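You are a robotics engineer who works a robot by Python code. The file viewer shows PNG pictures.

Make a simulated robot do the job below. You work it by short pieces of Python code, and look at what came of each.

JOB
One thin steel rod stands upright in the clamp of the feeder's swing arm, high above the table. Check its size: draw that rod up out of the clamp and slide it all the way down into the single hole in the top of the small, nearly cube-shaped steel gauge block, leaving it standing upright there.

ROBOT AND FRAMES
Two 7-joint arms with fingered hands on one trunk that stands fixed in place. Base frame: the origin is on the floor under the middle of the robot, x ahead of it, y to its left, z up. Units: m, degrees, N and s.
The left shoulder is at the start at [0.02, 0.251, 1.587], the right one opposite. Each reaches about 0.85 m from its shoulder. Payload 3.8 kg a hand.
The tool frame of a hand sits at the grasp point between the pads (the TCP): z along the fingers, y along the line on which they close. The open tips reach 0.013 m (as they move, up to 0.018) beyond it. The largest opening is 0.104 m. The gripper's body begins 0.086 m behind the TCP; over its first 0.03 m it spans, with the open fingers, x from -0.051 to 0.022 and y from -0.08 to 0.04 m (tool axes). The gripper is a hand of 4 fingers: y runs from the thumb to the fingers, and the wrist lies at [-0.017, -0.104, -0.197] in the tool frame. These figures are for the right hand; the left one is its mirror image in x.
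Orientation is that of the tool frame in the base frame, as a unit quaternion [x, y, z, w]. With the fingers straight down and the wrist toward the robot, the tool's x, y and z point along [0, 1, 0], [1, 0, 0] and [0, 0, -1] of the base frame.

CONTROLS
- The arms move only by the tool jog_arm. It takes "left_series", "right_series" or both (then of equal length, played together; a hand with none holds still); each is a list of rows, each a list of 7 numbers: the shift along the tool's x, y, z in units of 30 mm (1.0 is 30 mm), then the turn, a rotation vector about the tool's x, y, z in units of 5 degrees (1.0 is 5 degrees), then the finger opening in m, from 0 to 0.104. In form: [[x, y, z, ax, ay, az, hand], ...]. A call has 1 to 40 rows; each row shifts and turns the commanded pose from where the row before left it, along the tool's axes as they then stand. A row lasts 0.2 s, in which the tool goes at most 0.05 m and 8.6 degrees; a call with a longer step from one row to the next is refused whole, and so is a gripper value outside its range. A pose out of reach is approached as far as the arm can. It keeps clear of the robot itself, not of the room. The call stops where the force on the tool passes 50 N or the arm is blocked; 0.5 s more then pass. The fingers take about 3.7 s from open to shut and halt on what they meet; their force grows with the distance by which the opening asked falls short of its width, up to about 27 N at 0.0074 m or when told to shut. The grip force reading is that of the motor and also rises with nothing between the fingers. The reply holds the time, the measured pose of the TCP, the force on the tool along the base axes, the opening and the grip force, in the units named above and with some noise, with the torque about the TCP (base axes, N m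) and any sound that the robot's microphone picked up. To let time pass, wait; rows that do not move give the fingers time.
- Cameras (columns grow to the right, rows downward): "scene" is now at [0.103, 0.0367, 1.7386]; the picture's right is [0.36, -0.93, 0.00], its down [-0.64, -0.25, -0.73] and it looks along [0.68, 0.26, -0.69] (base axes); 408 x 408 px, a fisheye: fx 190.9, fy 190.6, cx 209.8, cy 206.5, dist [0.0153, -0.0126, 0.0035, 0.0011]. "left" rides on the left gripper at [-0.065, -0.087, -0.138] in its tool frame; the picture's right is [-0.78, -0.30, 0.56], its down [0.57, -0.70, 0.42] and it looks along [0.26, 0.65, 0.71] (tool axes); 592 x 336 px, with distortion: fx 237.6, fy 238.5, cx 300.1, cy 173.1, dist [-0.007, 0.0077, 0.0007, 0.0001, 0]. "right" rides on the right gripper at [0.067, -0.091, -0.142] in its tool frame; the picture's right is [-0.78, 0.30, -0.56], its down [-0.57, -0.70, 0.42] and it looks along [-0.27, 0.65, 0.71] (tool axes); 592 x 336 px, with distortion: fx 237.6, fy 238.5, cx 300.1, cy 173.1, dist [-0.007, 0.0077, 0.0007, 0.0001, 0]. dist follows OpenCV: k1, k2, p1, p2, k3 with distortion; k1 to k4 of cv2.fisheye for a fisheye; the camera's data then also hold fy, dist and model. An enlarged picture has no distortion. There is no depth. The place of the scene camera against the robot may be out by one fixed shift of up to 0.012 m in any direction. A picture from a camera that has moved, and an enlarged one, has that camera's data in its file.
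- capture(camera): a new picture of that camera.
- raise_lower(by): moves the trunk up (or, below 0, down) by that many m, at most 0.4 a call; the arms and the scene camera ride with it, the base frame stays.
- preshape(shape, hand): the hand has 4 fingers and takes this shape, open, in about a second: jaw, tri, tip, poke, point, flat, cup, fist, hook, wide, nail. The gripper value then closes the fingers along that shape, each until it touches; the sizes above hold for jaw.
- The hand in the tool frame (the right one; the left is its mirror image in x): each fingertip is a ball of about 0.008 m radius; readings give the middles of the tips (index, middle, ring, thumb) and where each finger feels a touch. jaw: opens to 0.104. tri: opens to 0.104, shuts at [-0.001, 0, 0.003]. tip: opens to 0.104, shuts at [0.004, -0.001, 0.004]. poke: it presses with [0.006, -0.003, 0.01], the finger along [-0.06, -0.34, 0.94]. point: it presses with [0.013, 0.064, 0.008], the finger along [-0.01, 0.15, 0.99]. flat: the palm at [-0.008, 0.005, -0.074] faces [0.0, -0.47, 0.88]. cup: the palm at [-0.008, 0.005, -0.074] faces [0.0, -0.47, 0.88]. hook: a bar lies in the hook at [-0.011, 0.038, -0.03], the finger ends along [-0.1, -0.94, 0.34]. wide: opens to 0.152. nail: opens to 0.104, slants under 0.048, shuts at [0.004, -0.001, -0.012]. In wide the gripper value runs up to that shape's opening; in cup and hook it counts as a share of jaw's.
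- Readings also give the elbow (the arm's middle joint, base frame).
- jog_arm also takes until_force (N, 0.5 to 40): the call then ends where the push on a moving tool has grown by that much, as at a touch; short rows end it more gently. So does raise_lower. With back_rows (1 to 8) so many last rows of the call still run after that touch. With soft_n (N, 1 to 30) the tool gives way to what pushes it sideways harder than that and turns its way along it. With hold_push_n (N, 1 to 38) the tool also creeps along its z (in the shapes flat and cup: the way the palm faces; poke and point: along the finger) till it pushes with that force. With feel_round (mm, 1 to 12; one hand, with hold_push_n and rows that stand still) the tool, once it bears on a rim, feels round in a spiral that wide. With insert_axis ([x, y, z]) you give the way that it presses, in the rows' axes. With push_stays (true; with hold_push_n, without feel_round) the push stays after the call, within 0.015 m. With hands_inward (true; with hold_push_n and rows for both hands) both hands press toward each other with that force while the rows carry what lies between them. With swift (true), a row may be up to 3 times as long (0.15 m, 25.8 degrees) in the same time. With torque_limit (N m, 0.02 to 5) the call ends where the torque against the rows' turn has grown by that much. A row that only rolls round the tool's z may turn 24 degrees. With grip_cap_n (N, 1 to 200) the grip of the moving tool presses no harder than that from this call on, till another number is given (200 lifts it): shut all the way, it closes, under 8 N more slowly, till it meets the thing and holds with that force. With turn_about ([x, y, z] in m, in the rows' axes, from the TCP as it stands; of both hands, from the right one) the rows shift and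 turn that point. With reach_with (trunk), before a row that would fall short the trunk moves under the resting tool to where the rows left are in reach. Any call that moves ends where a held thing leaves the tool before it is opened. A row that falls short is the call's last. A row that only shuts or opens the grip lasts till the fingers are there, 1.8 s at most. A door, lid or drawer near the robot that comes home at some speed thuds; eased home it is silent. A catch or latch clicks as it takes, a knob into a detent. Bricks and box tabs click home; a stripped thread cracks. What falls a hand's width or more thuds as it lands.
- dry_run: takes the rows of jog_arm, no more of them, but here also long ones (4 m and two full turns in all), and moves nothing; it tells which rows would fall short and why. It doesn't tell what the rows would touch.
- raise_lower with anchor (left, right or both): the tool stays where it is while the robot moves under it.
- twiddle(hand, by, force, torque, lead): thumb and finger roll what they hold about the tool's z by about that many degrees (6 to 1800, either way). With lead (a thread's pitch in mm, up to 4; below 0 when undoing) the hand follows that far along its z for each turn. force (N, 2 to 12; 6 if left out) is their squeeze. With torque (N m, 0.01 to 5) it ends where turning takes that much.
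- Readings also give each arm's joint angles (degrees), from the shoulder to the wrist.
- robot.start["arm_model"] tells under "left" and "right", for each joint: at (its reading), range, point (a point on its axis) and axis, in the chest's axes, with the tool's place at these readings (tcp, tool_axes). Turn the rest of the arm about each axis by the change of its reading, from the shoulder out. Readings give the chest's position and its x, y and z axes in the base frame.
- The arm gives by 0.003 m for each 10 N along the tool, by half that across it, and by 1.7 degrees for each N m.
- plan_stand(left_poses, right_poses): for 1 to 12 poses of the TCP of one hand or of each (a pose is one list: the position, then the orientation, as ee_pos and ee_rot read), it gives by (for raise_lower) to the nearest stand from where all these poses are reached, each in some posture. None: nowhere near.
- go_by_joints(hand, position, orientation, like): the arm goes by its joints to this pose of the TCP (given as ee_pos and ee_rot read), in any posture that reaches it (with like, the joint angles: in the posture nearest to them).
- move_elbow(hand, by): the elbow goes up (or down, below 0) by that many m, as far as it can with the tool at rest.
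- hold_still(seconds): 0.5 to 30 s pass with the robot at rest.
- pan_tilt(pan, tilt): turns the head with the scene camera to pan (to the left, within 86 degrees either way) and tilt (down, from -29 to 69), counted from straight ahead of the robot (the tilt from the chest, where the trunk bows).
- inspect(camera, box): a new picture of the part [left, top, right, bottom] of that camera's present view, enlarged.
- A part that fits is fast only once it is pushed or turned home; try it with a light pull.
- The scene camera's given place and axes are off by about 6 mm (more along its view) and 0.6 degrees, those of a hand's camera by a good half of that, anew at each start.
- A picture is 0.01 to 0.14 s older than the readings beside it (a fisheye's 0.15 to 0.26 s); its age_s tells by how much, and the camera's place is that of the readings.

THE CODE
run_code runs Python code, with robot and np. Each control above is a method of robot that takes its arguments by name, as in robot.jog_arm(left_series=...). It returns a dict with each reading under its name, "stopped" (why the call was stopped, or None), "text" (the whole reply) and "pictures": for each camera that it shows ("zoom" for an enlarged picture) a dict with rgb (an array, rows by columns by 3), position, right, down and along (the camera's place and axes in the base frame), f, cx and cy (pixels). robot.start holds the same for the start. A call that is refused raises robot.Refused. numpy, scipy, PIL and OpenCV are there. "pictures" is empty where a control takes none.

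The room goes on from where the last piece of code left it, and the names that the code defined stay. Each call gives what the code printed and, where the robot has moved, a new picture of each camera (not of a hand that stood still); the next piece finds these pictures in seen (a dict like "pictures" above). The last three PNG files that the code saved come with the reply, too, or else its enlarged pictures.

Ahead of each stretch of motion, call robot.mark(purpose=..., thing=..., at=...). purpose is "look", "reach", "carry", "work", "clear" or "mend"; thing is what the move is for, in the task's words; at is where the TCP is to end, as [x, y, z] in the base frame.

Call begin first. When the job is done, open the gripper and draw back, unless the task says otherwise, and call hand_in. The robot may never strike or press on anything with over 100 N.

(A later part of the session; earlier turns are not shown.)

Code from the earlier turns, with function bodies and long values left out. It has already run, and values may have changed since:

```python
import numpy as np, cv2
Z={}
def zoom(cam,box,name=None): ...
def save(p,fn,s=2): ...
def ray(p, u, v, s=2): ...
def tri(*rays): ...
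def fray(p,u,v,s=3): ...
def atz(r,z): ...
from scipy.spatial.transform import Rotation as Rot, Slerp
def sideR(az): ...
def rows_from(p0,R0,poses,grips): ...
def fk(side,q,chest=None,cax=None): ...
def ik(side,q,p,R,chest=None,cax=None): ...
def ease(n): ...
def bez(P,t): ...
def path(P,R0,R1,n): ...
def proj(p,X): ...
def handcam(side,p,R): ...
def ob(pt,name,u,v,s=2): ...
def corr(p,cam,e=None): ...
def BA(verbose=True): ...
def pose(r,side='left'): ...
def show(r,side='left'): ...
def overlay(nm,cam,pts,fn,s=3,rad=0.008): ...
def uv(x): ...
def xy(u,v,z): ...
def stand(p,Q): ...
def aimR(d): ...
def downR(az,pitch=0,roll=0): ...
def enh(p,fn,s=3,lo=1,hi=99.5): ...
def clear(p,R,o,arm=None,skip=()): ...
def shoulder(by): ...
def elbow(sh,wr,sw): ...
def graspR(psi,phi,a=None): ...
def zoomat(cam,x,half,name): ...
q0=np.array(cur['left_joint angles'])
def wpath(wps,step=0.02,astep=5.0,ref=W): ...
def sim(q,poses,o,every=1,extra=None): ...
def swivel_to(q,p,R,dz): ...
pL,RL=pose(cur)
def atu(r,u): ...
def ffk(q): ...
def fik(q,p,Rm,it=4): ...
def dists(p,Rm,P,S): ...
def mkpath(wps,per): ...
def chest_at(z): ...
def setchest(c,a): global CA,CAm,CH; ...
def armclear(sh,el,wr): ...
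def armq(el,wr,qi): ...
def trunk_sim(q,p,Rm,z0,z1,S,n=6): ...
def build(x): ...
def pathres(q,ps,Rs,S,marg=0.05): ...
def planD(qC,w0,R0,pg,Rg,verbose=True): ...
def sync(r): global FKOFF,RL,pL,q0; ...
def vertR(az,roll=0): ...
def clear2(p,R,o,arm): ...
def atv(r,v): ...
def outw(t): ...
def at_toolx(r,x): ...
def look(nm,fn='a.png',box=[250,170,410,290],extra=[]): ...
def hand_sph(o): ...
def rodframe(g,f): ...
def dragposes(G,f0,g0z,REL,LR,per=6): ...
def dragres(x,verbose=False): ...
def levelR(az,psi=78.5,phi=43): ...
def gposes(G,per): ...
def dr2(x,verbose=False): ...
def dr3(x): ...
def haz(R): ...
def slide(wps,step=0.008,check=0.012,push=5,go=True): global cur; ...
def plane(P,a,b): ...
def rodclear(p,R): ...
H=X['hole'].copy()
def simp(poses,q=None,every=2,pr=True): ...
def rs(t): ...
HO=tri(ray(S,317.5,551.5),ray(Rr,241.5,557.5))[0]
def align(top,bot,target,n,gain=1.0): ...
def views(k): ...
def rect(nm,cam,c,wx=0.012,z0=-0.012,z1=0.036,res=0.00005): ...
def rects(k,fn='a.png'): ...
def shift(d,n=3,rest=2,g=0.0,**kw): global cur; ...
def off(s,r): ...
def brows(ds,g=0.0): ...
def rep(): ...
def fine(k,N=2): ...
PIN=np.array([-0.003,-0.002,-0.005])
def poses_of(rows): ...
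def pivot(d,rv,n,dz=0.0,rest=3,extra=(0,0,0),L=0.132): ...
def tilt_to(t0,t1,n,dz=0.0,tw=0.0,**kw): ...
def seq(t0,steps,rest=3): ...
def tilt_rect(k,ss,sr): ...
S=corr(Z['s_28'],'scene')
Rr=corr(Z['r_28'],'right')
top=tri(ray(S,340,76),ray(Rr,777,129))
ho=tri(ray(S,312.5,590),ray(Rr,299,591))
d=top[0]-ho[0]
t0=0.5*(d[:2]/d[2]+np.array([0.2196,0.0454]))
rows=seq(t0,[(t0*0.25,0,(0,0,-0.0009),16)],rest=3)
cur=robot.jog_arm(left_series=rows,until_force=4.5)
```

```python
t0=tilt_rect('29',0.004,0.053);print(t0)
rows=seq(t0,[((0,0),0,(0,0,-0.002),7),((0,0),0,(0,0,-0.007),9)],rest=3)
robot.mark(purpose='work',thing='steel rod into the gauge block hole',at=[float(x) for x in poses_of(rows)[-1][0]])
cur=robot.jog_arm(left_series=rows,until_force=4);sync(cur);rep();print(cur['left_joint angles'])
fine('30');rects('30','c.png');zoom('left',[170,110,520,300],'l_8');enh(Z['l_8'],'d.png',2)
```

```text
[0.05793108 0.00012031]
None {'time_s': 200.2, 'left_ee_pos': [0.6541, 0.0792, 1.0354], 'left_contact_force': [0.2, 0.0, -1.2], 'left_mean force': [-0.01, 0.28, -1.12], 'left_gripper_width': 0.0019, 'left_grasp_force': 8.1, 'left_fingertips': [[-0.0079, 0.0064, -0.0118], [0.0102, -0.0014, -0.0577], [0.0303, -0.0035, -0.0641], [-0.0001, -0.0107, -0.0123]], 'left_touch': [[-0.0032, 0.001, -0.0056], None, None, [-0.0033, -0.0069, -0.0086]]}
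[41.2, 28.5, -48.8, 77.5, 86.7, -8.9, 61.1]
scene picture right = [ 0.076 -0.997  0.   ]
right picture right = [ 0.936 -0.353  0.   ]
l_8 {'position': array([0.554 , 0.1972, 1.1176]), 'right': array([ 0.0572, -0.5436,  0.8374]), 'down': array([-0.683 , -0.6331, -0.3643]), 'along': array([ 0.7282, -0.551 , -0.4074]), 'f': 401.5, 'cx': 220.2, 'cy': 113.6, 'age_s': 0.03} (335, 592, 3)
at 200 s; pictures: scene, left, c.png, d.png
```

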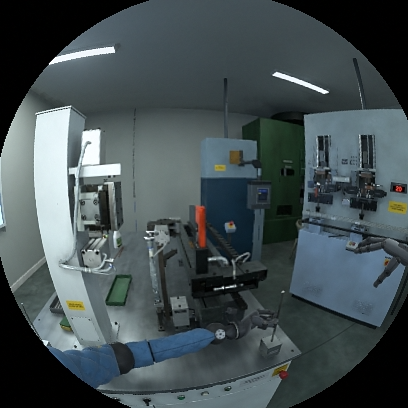

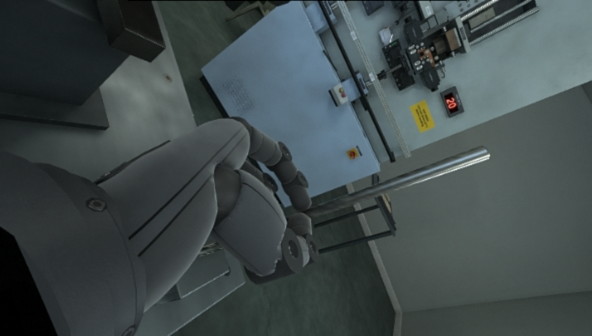

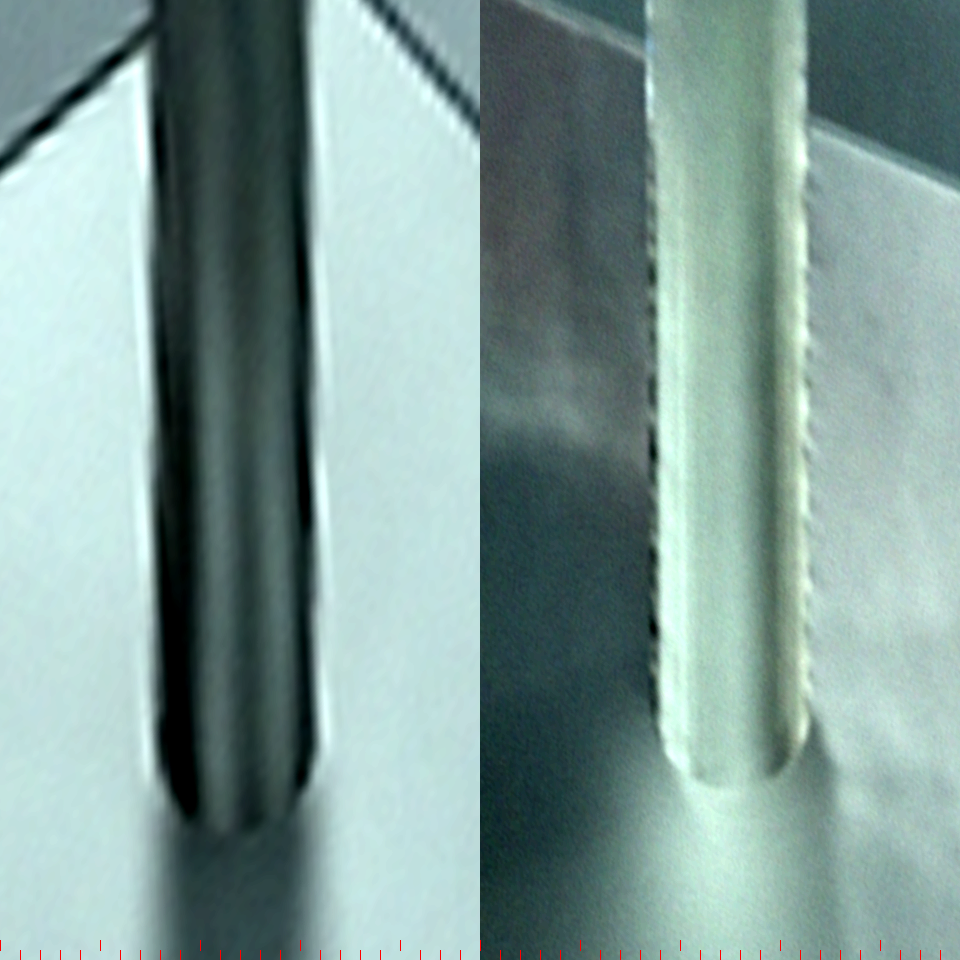

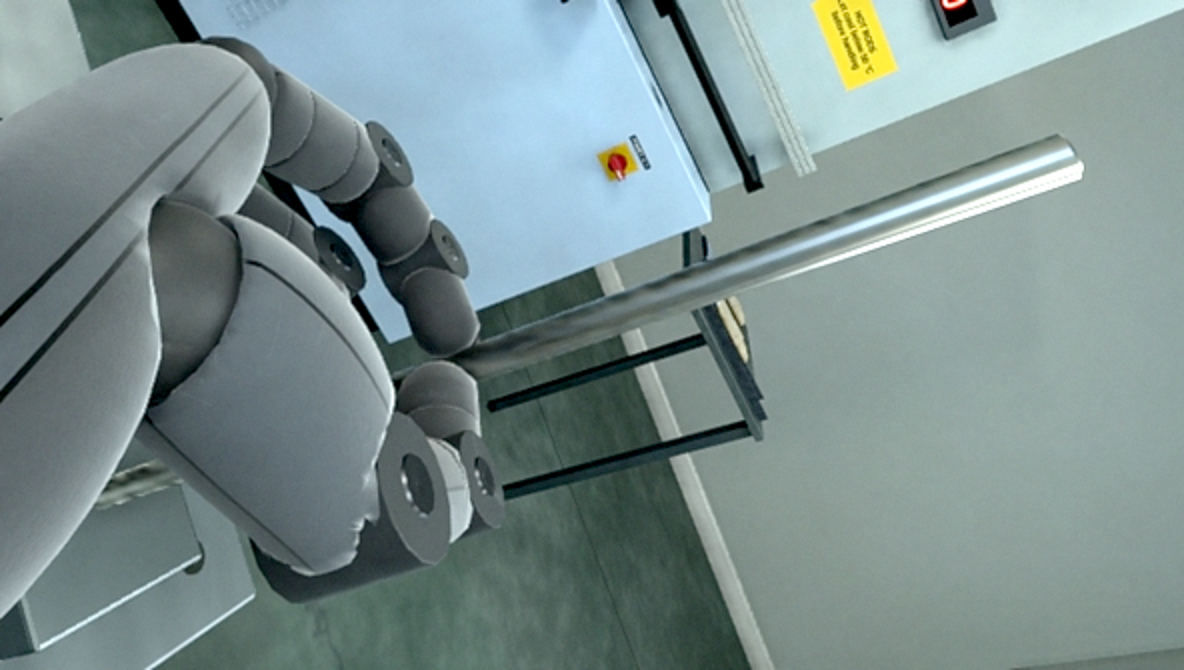

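```python
rows=brows([[0.00015,-0.0002,-0.0012]]*4+[[0,0,-0.0016]]*36)
simp(poses_of(rows),every=8)
dr=robot.dry_run(left_series=rows)['text'];print(dr[:100])
robot.mark(purpose='work',thing='steel rod into the gauge block hole',at=[float(x) for x in poses_of(rows)[-1][0]])
cur=robot.jog_arm(left_series=rows,until_force=4);sync(cur);rep();print(cur['left_joint angles']);print(cur['text'][-200:])
views('31')
```

```text
0 [ 0.518 -0.407  1.034] tip [ 0.524 -0.413  0.905] [ 41.  28. -49.  77.  88.  -9.  60.] e 0.0 (0.057, 'h7', 'block') (-0.004, 'block') 0.11 [0.24 0.38 1.07]
8 [ 0.518 -0.408  1.023] tip [ 0.524 -0.414  0.894] [ 39.  26. -46.  75.  94. -10.  50.] e 0.0 (0.046, 'h7', 'block') (-0.004, 'block') 0.11 [0.24 0.37 1.06]
16 [ 0.518 -0.408  1.01 ] tip [ 0.524 -0.414  0.881] [ 37.  24. -41.  73.  99. -13.  42.] e 0.0 (0.033, 'h7', 'block') (-0.004, 'block') 0.11 [0.23 0.36 1.05]
24 [ 0.518 -0.408  0.997] tip [ 0.524 -0.414  0.868] [ 35.  21. -38.  71. 102. -15.  34.] e 0.0 (0.02, 'h7', 'block') (-0.004, 'block') 0.108 [0.22 0.35 1.04]
32 [ 0.518 -0.408  0.984] tip [ 0.524 -0.414  0.855] [ 33.  19. -34.  68. 104. -17.  28.] e 0.0 (0.007, 'h7', 'block') (-0.004, 'block') 0.095 [0.22 0.34 1.03]
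39 [ 0.518 -0.408  0.973] tip [ 0.524 -0.414  0.844] [ 32.  16. -31.  66. 106. -19.  23.] e 0.0 (-0.004, 'h7', 'block') (-0.004, 'block') 0.084 [0.22 0.33 1.03]
every row is in reach
left fingertips at the last pose, as now bent (base frame): [[0.659, 0.091, 0.
stopped in row 21 (left hand): the force on the tool changed by as much as was asked; the commanded pose now lies on the row's line, as far along as the tool got {'time_s': 204.9, 'left_ee_pos': [0.652, 0.0775, 1.0103], 'left_contact_force': [0.6, 0.9, -2.6], 'left_mean force': None, 'left_gripper_width': 0.0019, 'left_grasp_force': 8.0, 'left_fingertips': [[-0.0079, 0.0064, -0.0118], [0.0102, -0.0014, -0.0577], [0.0303, -0.0035, -0.0641], [-0.0006, -0.0114, -0.0121]], 'left_touch': [[-0.0035, 0.001, -0.0061], None, None, [-0.0032, -0.0066, -0.0082]]}
[36.5, 23.5, -41.2, 73.1, 98.3, -12.9, 41.5]
pan, tilt: [30.1, 9.9]
stops so far: 2
stopped in row 21 (left hand): the force on the tool changed by as much as was asked; the commanded pose now lies on the row's line, as far along as the tool got
l_31 {'position': array([0.5527, 0.1976, 1.0927]), 'right': array([ 0.0603, -0.5432,  0.8375]), 'down': array([-0.6824, -0.6347, -0.3626]), 'along': array([ 0.7285, -0.5496, -0.409 ]), 'f': 401.5, 'cx': 220.2, 'cy': 113.6, 'age_s': 0.033} (335, 592, 3)
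r_31 {'position': array([ 0.5191, -0.2608,  1.317 ]), 'right': array([ 0.5741, -0.5493,  0.6072]), 'down': array([ 0.3689, -0.4884, -0.7908]), 'along': array([ 0.731 ,  0.678 , -0.0778]), 'f': 468.9, 'cx': 602.6, 'cy': 45.6, 'age_s': 0.037} (335, 592, 3)
at 205 s; pictures: scene, left, c.png, a.png, b.png
```

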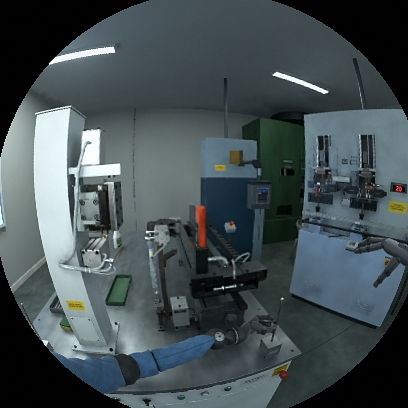

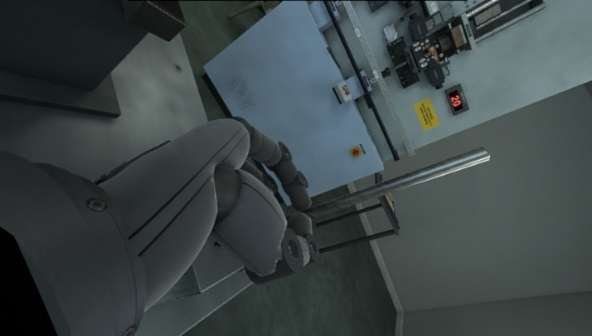

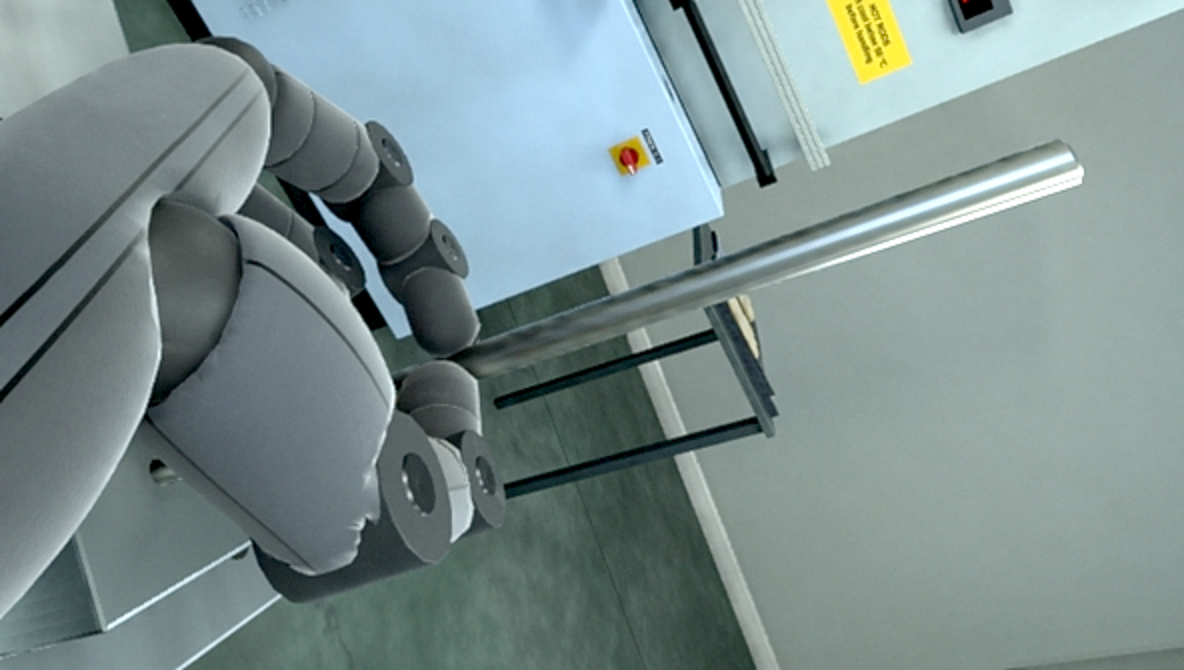

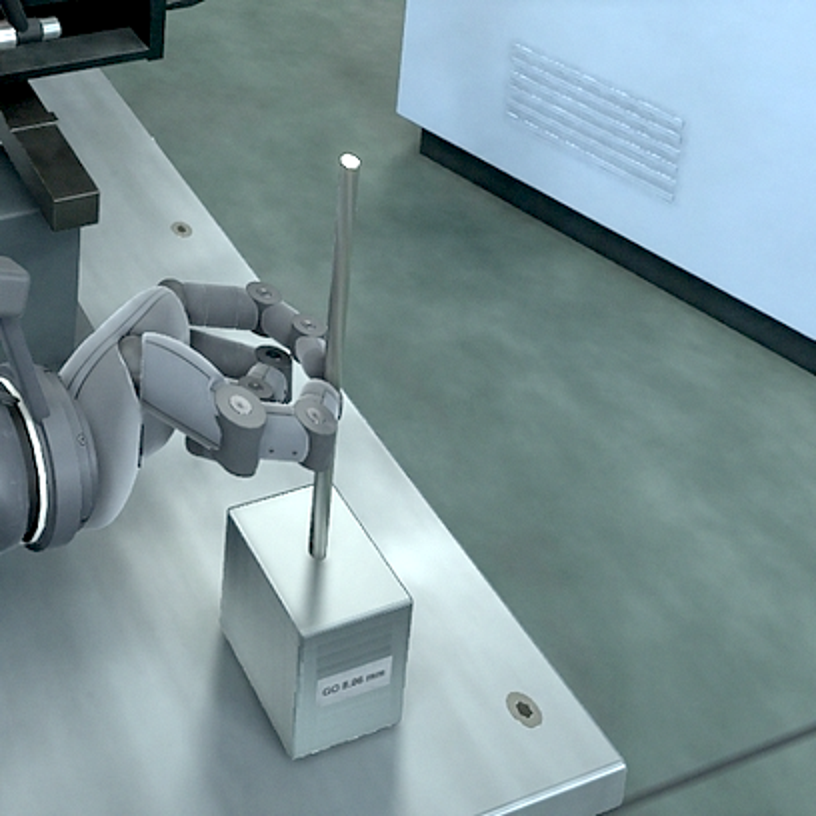

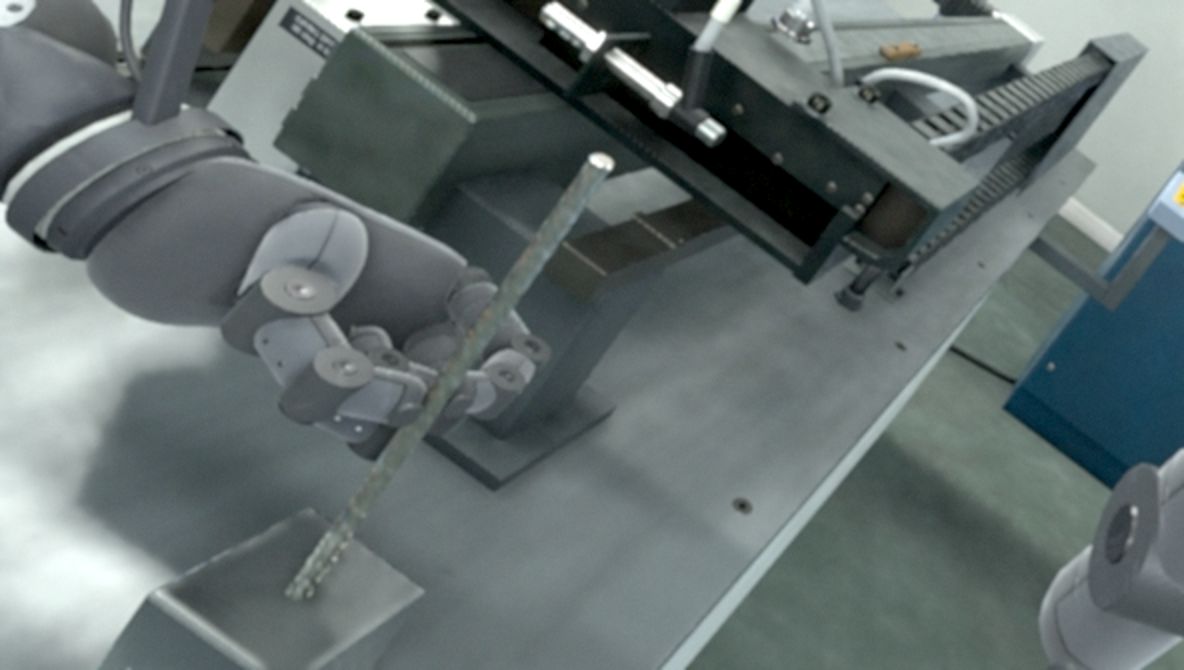

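```python
rows=brows([[0.0004,0.00045,-0.0003]]*2+[[0.00003,0.00003,-0.0012]]*26)
cur=robot.jog_arm(left_series=rows,until_force=6);sync(cur);rep();print(cur['left_joint angles'])
views('32')
```

```text
stopped in row 28 (left hand): the force on the tool changed by as much as was asked; the commanded pose now lies on the row's line, as far along as the tool got {'time_s': 210.9, 'left_ee_pos': [0.6551, 0.0765, 0.9847], 'left_contact_force': [-0.2, 0.1, 0.9], 'left_mean force': None, 'left_gripper_width': 0.0021, 'left_grasp_force': 8.0, 'left_fingertips': [[-0.008, 0.0053, -0.0119], [0.0102, -0.0014, -0.0577], [0.0303, -0.0035, -0.0641], [-0.0001, -0.0123, -0.0133]], 'left_touch': [[-0.0037, 0.0001, -0.0068], None, None, [-0.0022, -0.006, -0.0089]]}
[33.5, 18.3, -33.8, 67.8, 103.5, -17.6, 28.2]
l_32 {'position': array([0.5534, 0.1968, 1.0668]), 'right': array([ 0.0615, -0.543 ,  0.8374]), 'down': array([-0.6805, -0.6366, -0.3627]), 'along': array([ 0.7302, -0.5476, -0.4087]), 'f': 401.5, 'cx': 220.2, 'cy': 113.6, 'age_s': 0.027} (335, 592, 3)
r_32 {'position': array([ 0.5191, -0.2608,  1.3169]), 'right': array([ 0.5743, -0.5493,  0.6071]), 'down': array([ 0.3689, -0.4883, -0.7909]), 'along': array([ 0.7309,  0.6781, -0.0779]), 'f': 468.9, 'cx': 602.6, 'cy': 45.6, 'age_s': 0.03} (335, 592, 3)
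at 211 s; pictures: scene, left, c.png, a.png, b.png
```

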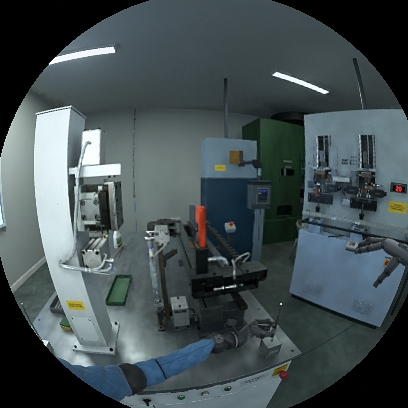

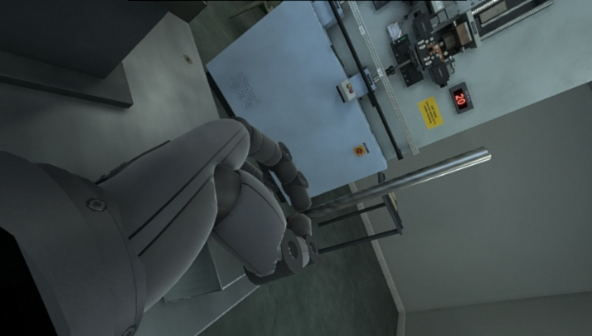

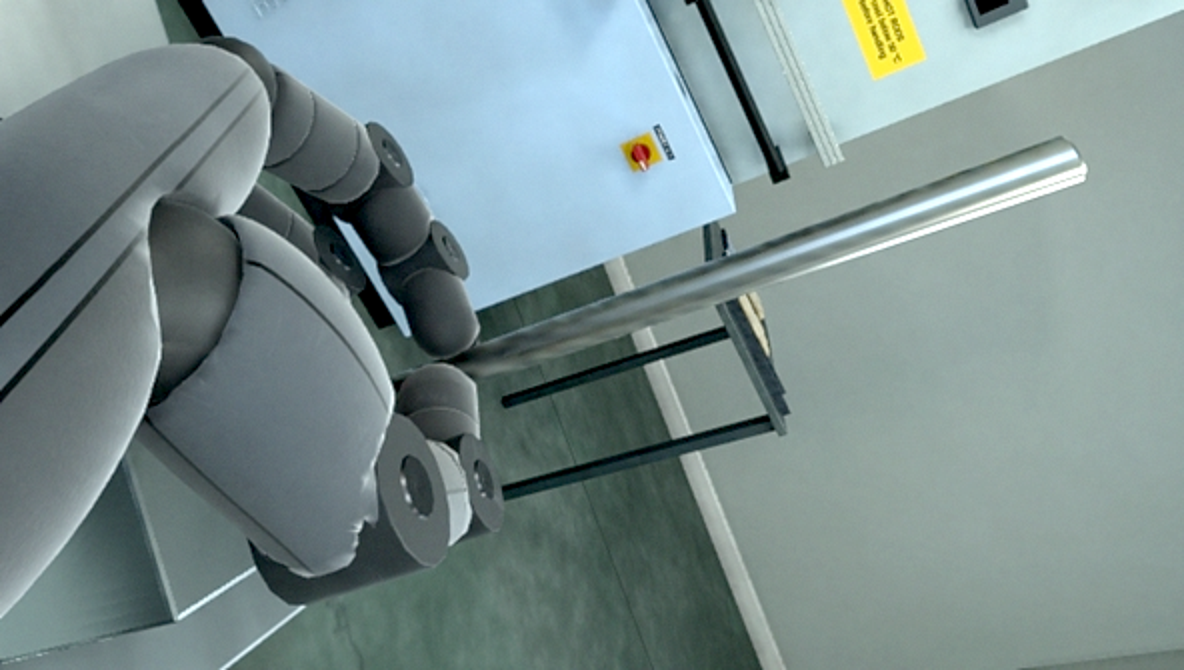

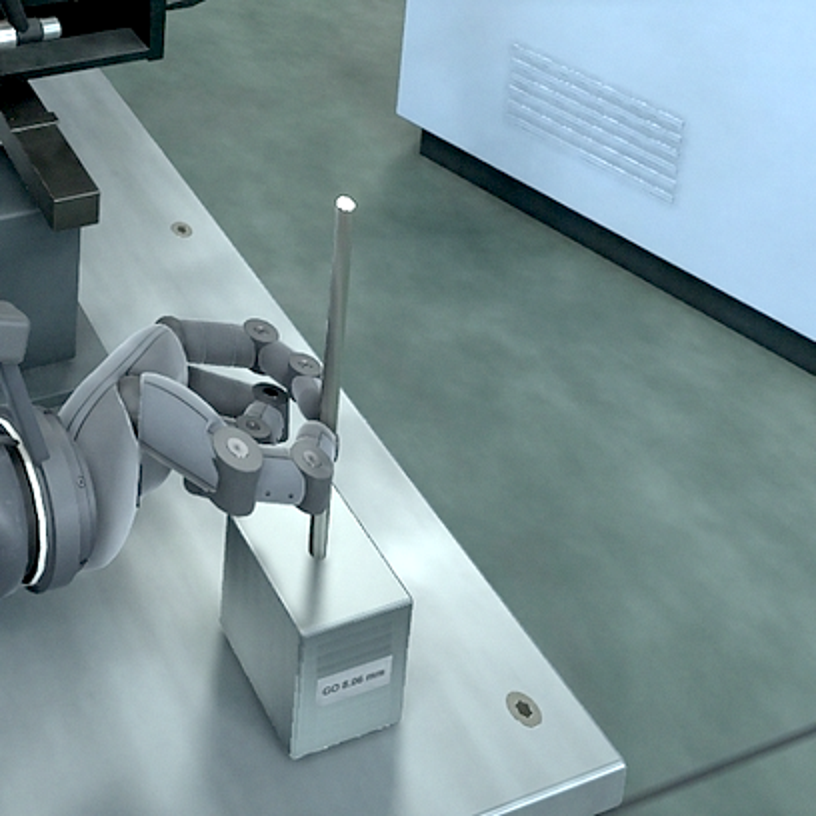

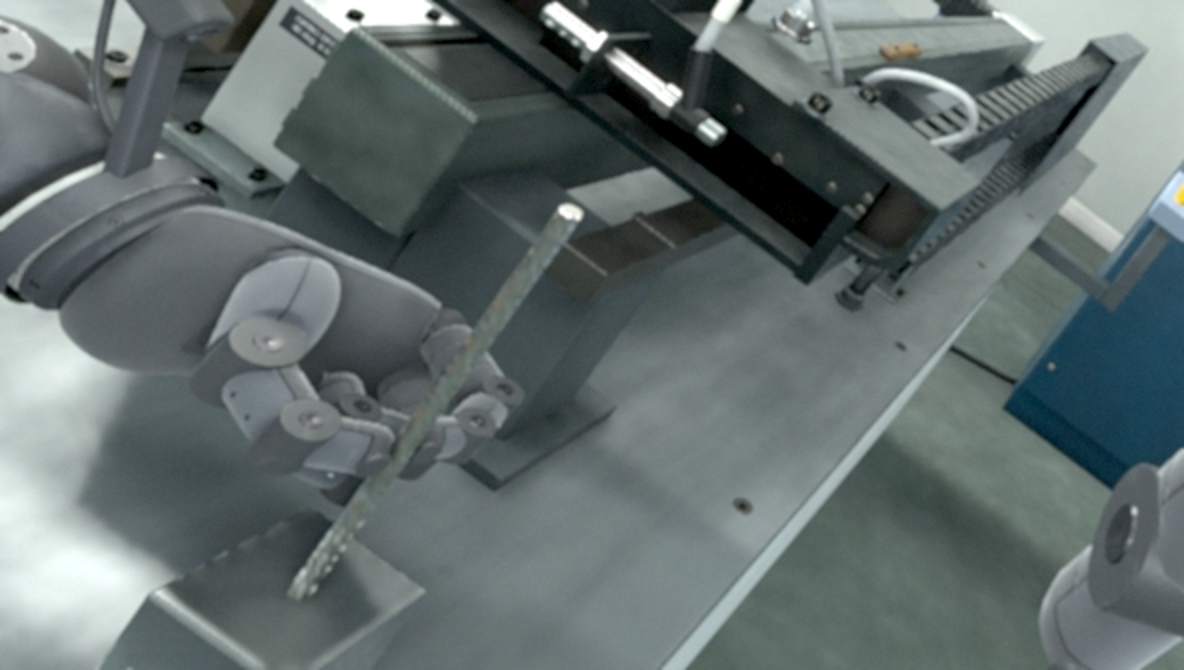

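```python
S=corr(Z['s_32'],'scene');Rr=corr(Z['r_32'],'right')
top=tri(ray(S,345,203.5),ray(Rr,570,212));print(top,'depth',0.25-(top[0][2]-0.917))
TOP=top[0]
zoomat('right',TOP,14,'top_before');enh(Z['top_before'],'a.png',2)
zt=RL.apply([0,0,1.]);zt[2]=0;zt/=np.linalg.norm(zt)
pE=np.array([0.53,0.21,1.07])
ps=path([pL,pL-0.06*zt+[0,0,0.012],pL-0.075*zt+[-0.035,0,0.04],pE],RL,Rot.from_euler('z',10,degrees=True)*RL,14)
q=np.radians(q0)
for p,R in ps:
    q,P,e=fik(q,p,R.as_matrix(),6)
    rt=R.inv().apply(np.r_[pL[:2]+RL.apply(PIN)[:2],p[2]]-p)
    print(p.round(3),np.degrees(q).round(),clear(p,R,0.04,skip=()),np.round(armclear(P[1],P[3],P[5]),3),'rod in tool',rt.round(3))
rowsE=rows_from(pL,RL,ps,0.04)
print(robot.dry_run(left_series=rowsE)['text'][:100])
```

```text
(array([0.653, 0.083, 1.104]), [0.0006, 0.0006]) depth 0.06299999999999994
[0.653 0.084 0.986] [ 33.  20. -34.  69. 103. -17.  30.] (0.009, 'h7', 'block') 0.097 rod in tool [ 0.    -0.001  0.002]
[0.65  0.093 0.989] [ 32.  22. -35.  71. 103. -16.  32.] (0.012, 'h7', 'block') 0.1 rod in tool [ 0.    -0.     0.012]
[0.645 0.102 0.992] [ 32.  24. -36.  74. 102. -15.  35.] (0.018, 'h7', 'block') 0.103 rod in tool [0.    0.001 0.022]
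[0.639 0.112 0.996] [ 31.  27. -38.  77. 100. -12.  39.] (0.028, 'h7', 'block') 0.107 rod in tool [-0.     0.003  0.034]
[0.632 0.122 1.001] [ 31.  31. -40.  80.  97.  -9.  46.] (0.04, 'h7', 'block') 0.11 rod in tool [-0.001  0.006  0.045]
[0.623 0.132 1.008] [ 33.  36. -47.  84.  90.  -4.  59.] (0.054, 'h7', 'block') 0.116 rod in tool [-0.002  0.011  0.058]
[0.613 0.142 1.015] [ 31.  38. -44.  88.  65.  -5.  84.] (0.068, 'h2', 'rail') 0.124 rod in tool [-0.003  0.016  0.071]
[0.601 0.152 1.023] [ 25.  37. -36.  93.  61.  -9.  84.] (0.069, 'h2', 'rail') 0.133 rod in tool [-0.004  0.022  0.085]
[0.589 0.162 1.031] [ 20.  37. -30.  97.  57. -12.  86.] (0.071, 'h2', 'rail') 0.142 rod in tool [-0.006  0.028  0.099]
[0.576 0.173 1.04 ] [ 16.  37. -26. 101.  54. -15.  88.] (0.074, 'h2', 'rail') 0.148 rod in tool [-0.007  0.035  0.114]
[0.562 0.183 1.049] [ 13.  38. -22. 105.  52. -17.  90.] (0.077, 'h2', 'rail') 0.149 rod in tool [-0.008  0.041  0.129]
[0.55  0.193 1.057] [  9.  39. -18. 109.  51. -18.  92.] (0.081, 'h2', 'rail') 0.152 rod in tool [-0.009  0.047  0.144]
[0.539 0.202 1.064] [  6.  40. -15. 112.  50. -19.  93.] (0.085, 'h2', 'rail') 0.155 rod in tool [-0.01   0.051  0.158]
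[0.53 0.21 1.07] [  4.  41. -13. 114.  50. -20.  94.] (0.088, 'h2', 'rail') 0.159 rod in tool [-0.011  0.055  0.169]
every row is in reach
left fingertips at the last pose, as now bent (base frame): [[0.531, 0.225, 1.
at 211 s; pictures: scene, a.png
```

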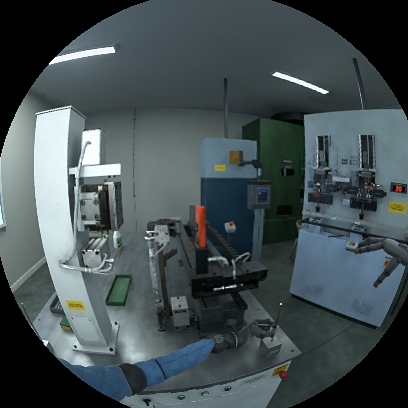

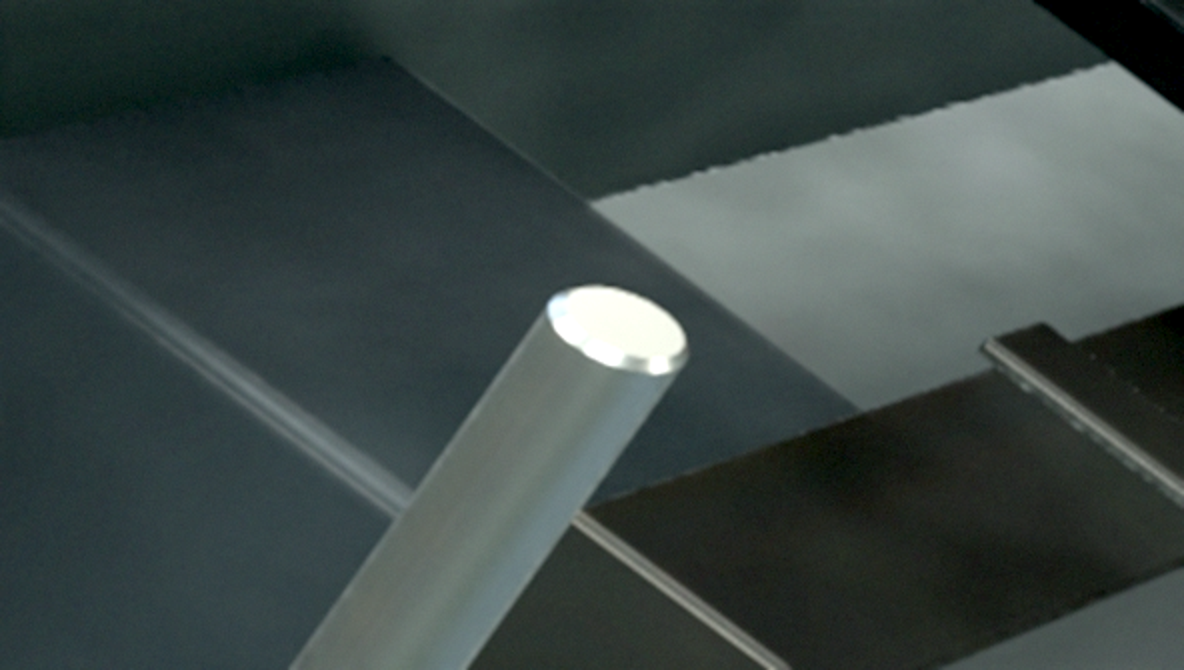

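```python
pE=np.array([0.56,0.185,1.005])
robot.mark(purpose='clear',thing='steel rod',at=[float(x) for x in pE])
cur=robot.jog_arm(left_series=[[0,0,0,0,0,0,0.04]]);sync(cur);rep()
zoomat('right',TOP,14,'top_after');enh(Z['top_after'],'a.png',2)
zoomat('scene',H+[0,0,0.09],30,'s_33');enh(Z['s_33'],'b.png',2)
ps=path([pL,pL-0.055*zt+[0,0,0.008],pL-0.07*zt+[-0.025,0,0.016],pE],RL,Rot.from_euler('z',-4,degrees=True)*RL,11)
q=np.radians(q0)
for p,R in ps:
    q,P,e=fik(q,p,R.as_matrix(),6)
    rt=R.inv().apply(np.r_[pL[:2]+RL.apply(PIN)[:2],p[2]]-p)
    print(p.round(3),np.degrees(q).round(),clear(p,R,0.04,skip=()),np.round(armclear(P[1],P[3],P[5]),3),'rod in tool',rt.round(3))
rowsE=rows_from(pL,RL,ps,0.04)
```

```text
None {'time_s': 213.2, 'left_ee_pos': [0.6548, 0.0783, 0.985], 'left_contact_force': [0.7, -0.2, 0.7], 'left_mean force': [-0.04, 0.08, 0.22], 'left_gripper_width': 0.0399, 'left_grasp_force': 0.1, 'left_fingertips': [[-0.0099, 0.0268, -0.012], [0.0108, -0.0042, -0.0465], [0.0295, -0.0067, -0.0536], [-0.0009, -0.0281, -0.0118]], 'left_touch': None}
[0.652 0.087 0.986] [ 33.  19. -33.  69. 104. -19.  28.] (0.01, 'h7', 'block') 0.097 rod in tool [ 0.    -0.001  0.004]
[0.648 0.098 0.988] [ 32.  21. -32.  70. 105. -20.  28.] (0.013, 'h7', 'block') 0.098 rod in tool [0.    0.    0.015]
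[0.643 0.109 0.99 ] [ 31.  23. -32.  72. 105. -21.  28.] (0.021, 'h7', 'block') 0.093 rod in tool [-0.     0.003  0.028]
[0.635 0.121 0.993] [ 30.  24. -31.  74. 106. -21.  29.] (0.031, 'h7', 'block') 0.091 rod in tool [-0.001  0.007  0.041]
[0.626 0.132 0.995] [ 29.  27. -30.  76. 107. -22.  29.] (0.043, 'h7', 'block') 0.091 rod in tool [-0.003  0.014  0.053]
[0.616 0.142 0.998] [ 27.  29. -30.  79. 107. -23.  30.] (0.056, 'h7', 'block') 0.095 rod in tool [-0.004  0.022  0.066]
[0.604 0.152 1.   ] [ 25.  31. -29.  81. 108. -23.  30.] (0.062, 'h14', 'rail') 0.101 rod in tool [-0.007  0.031  0.078]
[0.592 0.161 1.002] [ 23.  33. -28.  84. 109. -24.  30.] (0.063, 'h14', 'rail') 0.109 rod in tool [-0.009  0.042  0.089]
[0.58  0.17  1.003] [ 21.  35. -26.  86. 110. -24.  30.] (0.065, 'h14', 'rail') 0.114 rod in tool [-0.012  0.052  0.101]
[0.569 0.179 1.004] [ 18.  36. -25.  89. 111. -25.  29.] (0.066, 'h14', 'rail') 0.115 rod in tool [-0.014  0.061  0.11 ]
[0.56  0.185 1.005] [ 17.  37. -24.  90. 112. -25.  29.] (0.068, 'h14', 'rail') 0.116 rod in tool [-0.016  0.069  0.118]
at 213 s; pictures: scene, left, a.png, b.png
```

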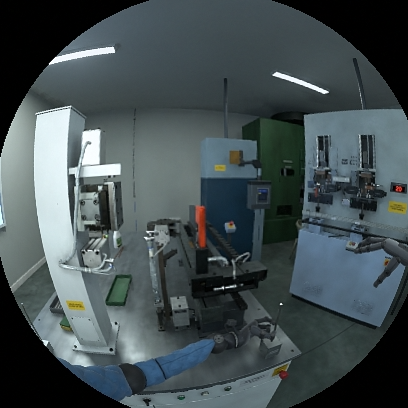

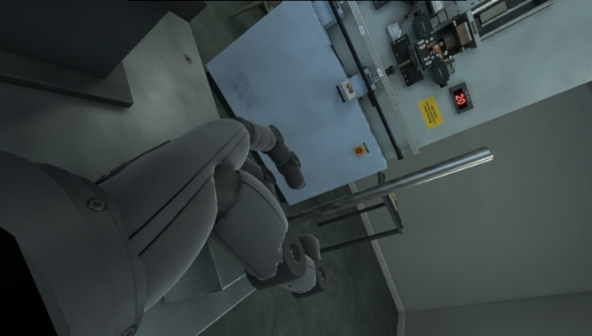

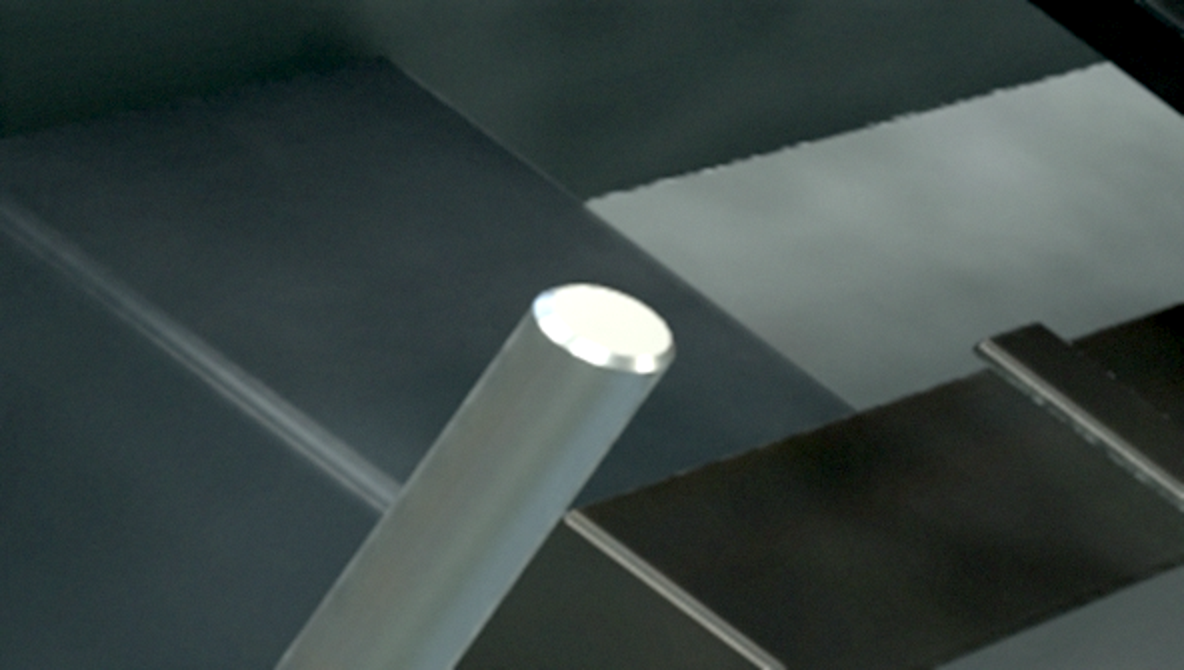

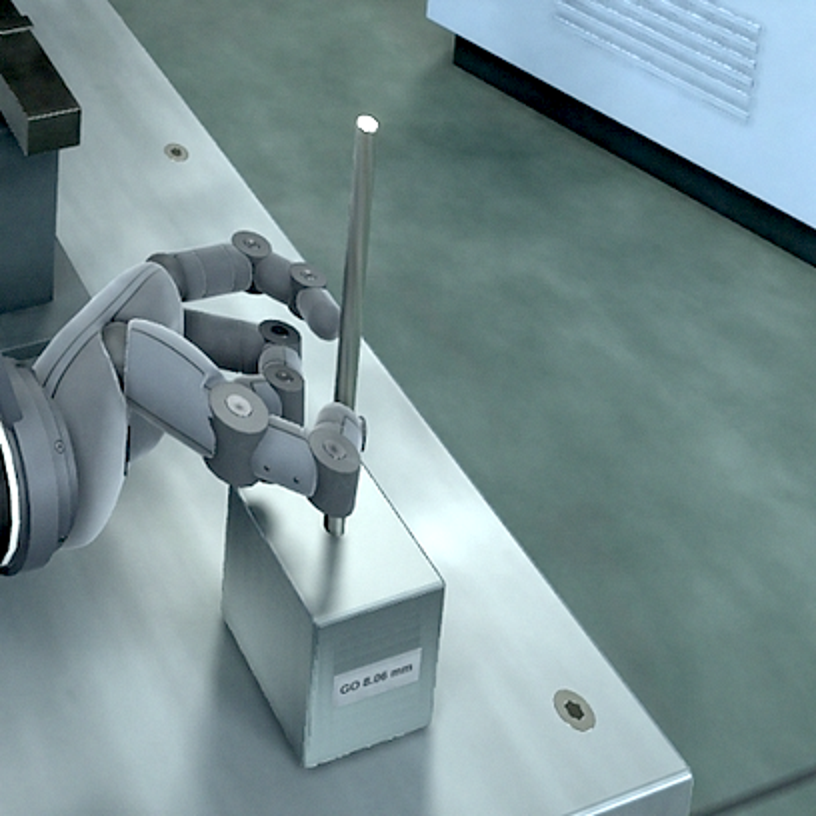

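```python
dr=robot.dry_run(left_series=rowsE)['text'];print(dr[:60])
if dr.startswith('every row'):
    cur=robot.jog_arm(left_series=rowsE);sync(cur);rep()
    print([l for l in cur['text'].split('\n') if 'sound' in l or 'stops' in l])
    zoomat('scene',H+[0,0,0.125],36,'s_f');enh(Z['s_f'],'a.png',2)
    zoom('right',[30,150,200,320],'r_f');enh(Z['r_f'],'b.png',2)
    zoom('scene',[20,190,310,408],'s_all');enh(Z['s_all'],'c.png',3)
```

```text
every row is in reach
left fingertips at the last pose, as n
None {'time_s': 216.0, 'left_ee_pos': [0.56, 0.1853, 1.0046], 'left_contact_force': [0.4, -0.2, 0.5], 'left_mean force': None, 'left_gripper_width': 0.0399, 'left_grasp_force': 0.1, 'left_fingertips': [[-0.0099, 0.0268, -0.012], [0.0108, -0.0042, -0.0465], [0.0295, -0.0067, -0.0536], [-0.0009, -0.0281, -0.0118]], 'left_touch': None}
['stops so far: 2']
r_f {'position': array([ 0.5191, -0.2605,  1.317 ]), 'right': array([ 0.574 , -0.5493,  0.6073]), 'down': array([ 0.3688, -0.4887, -0.7907]), 'along': array([ 0.7311,  0.6778, -0.0779]), 'f': 468.9, 'cx': 602.6, 'cy': 45.6, 'age_s': 0.049} (335, 592, 3)
s_all {'position': array([0.1317, 0.0554, 1.5029]), 'right': array([ 0.5011, -0.8654, -0.0016]), 'down': array([-0.1526, -0.0865, -0.9845]), 'along': array([ 0.8518,  0.4936, -0.1754]), 'f': 95.1, 'cx': 203.8, 'cy': 203.8, 'age_s': 0.184} (408, 408, 3)
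at 216 s; pictures: scene, left, a.png, b.png, c.png
```

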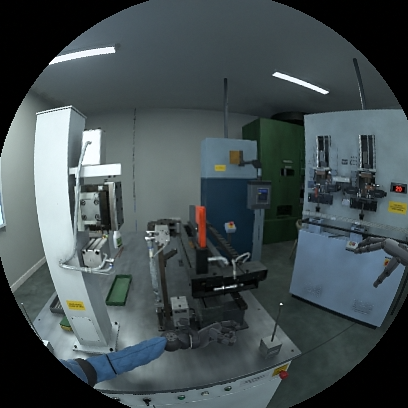

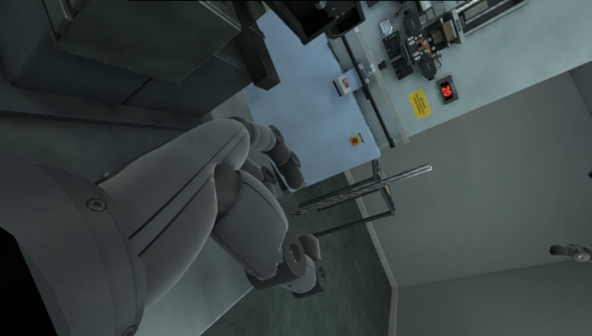

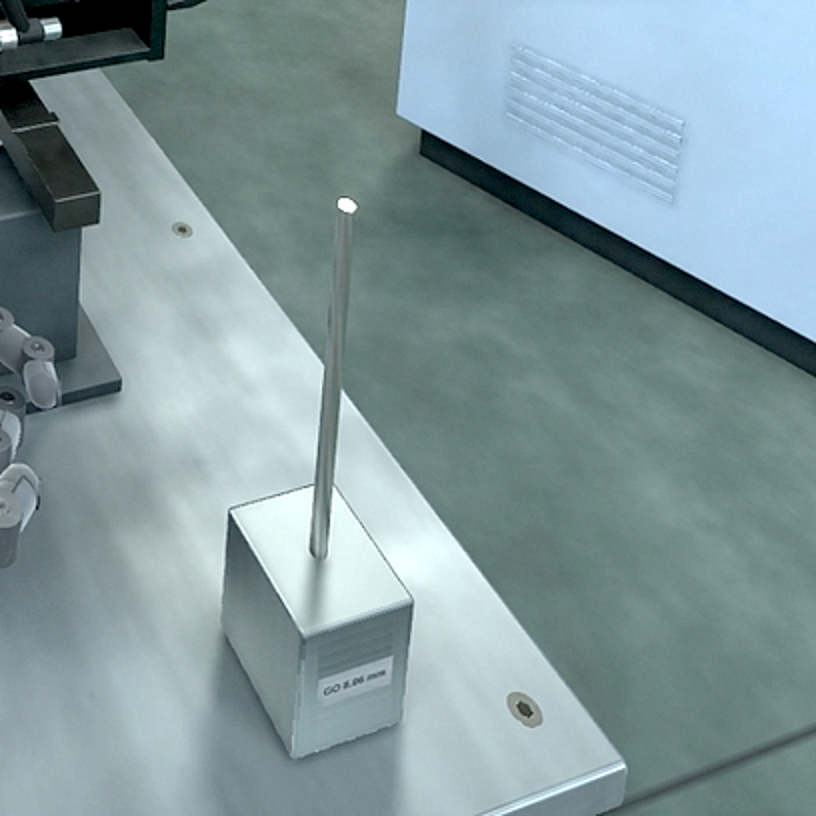

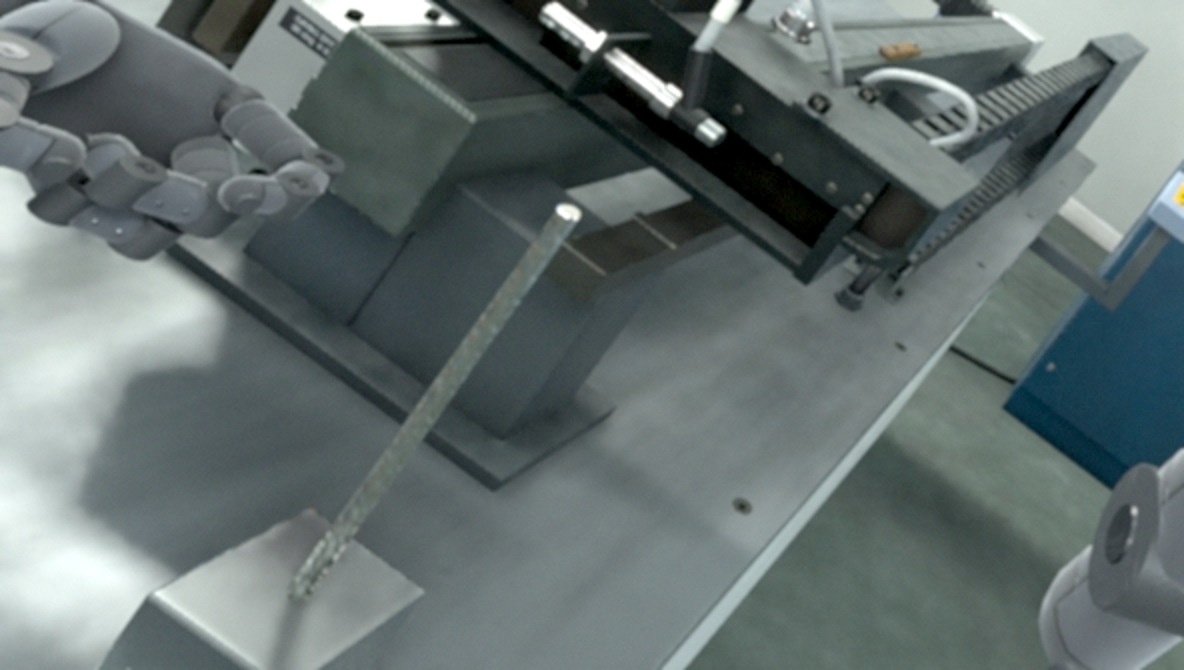

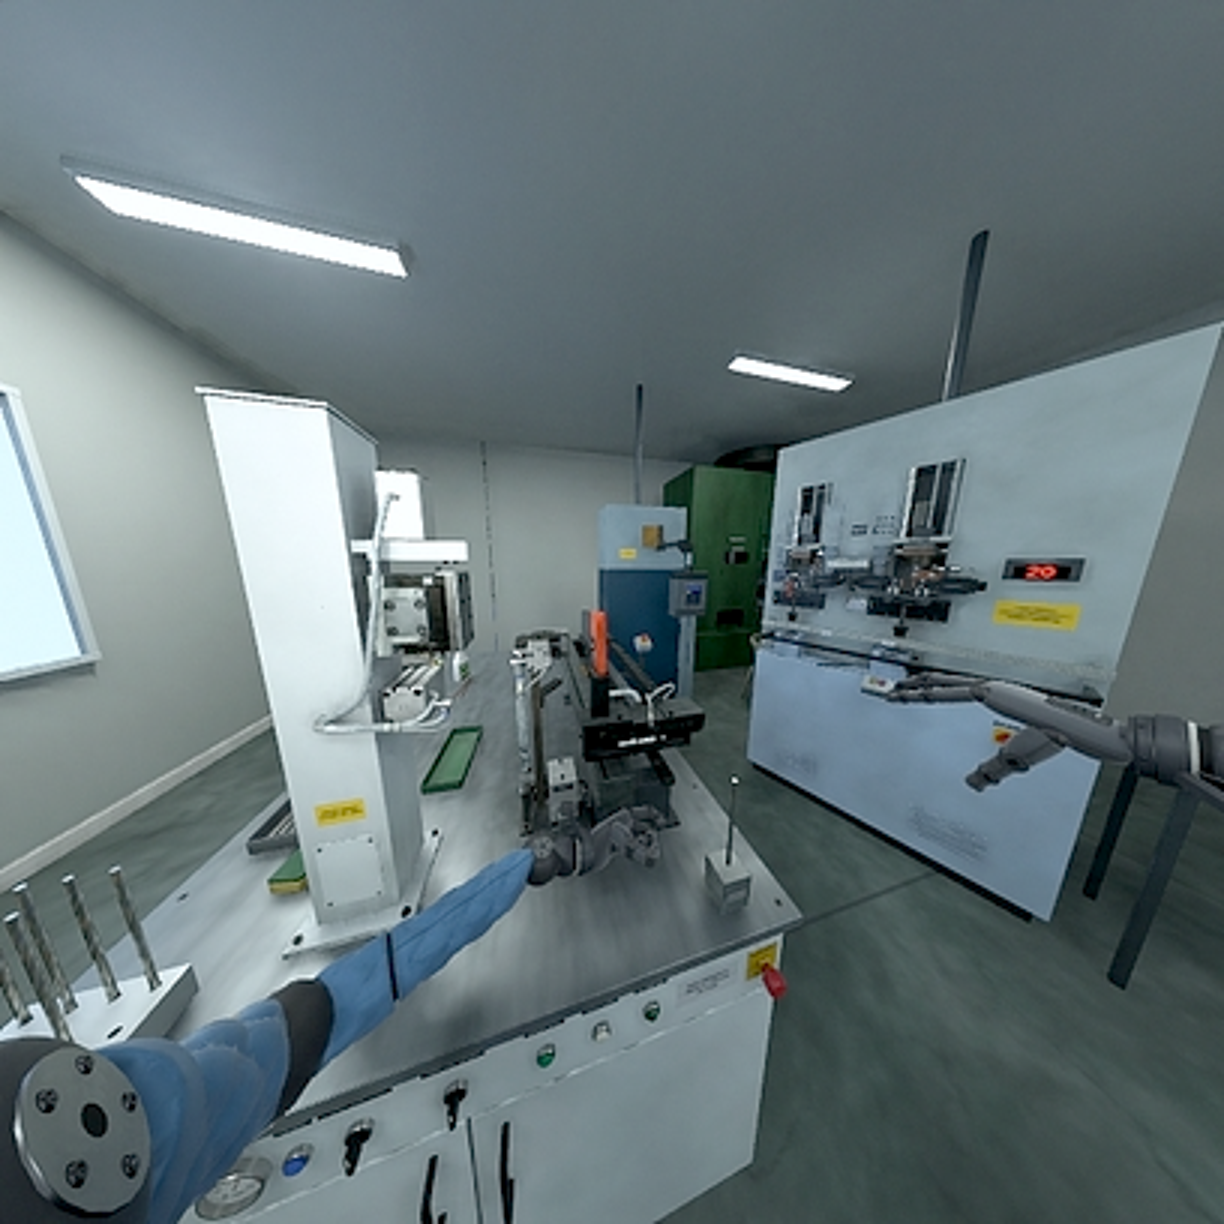

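Request:
hand_in()

```text
Handed in.
```

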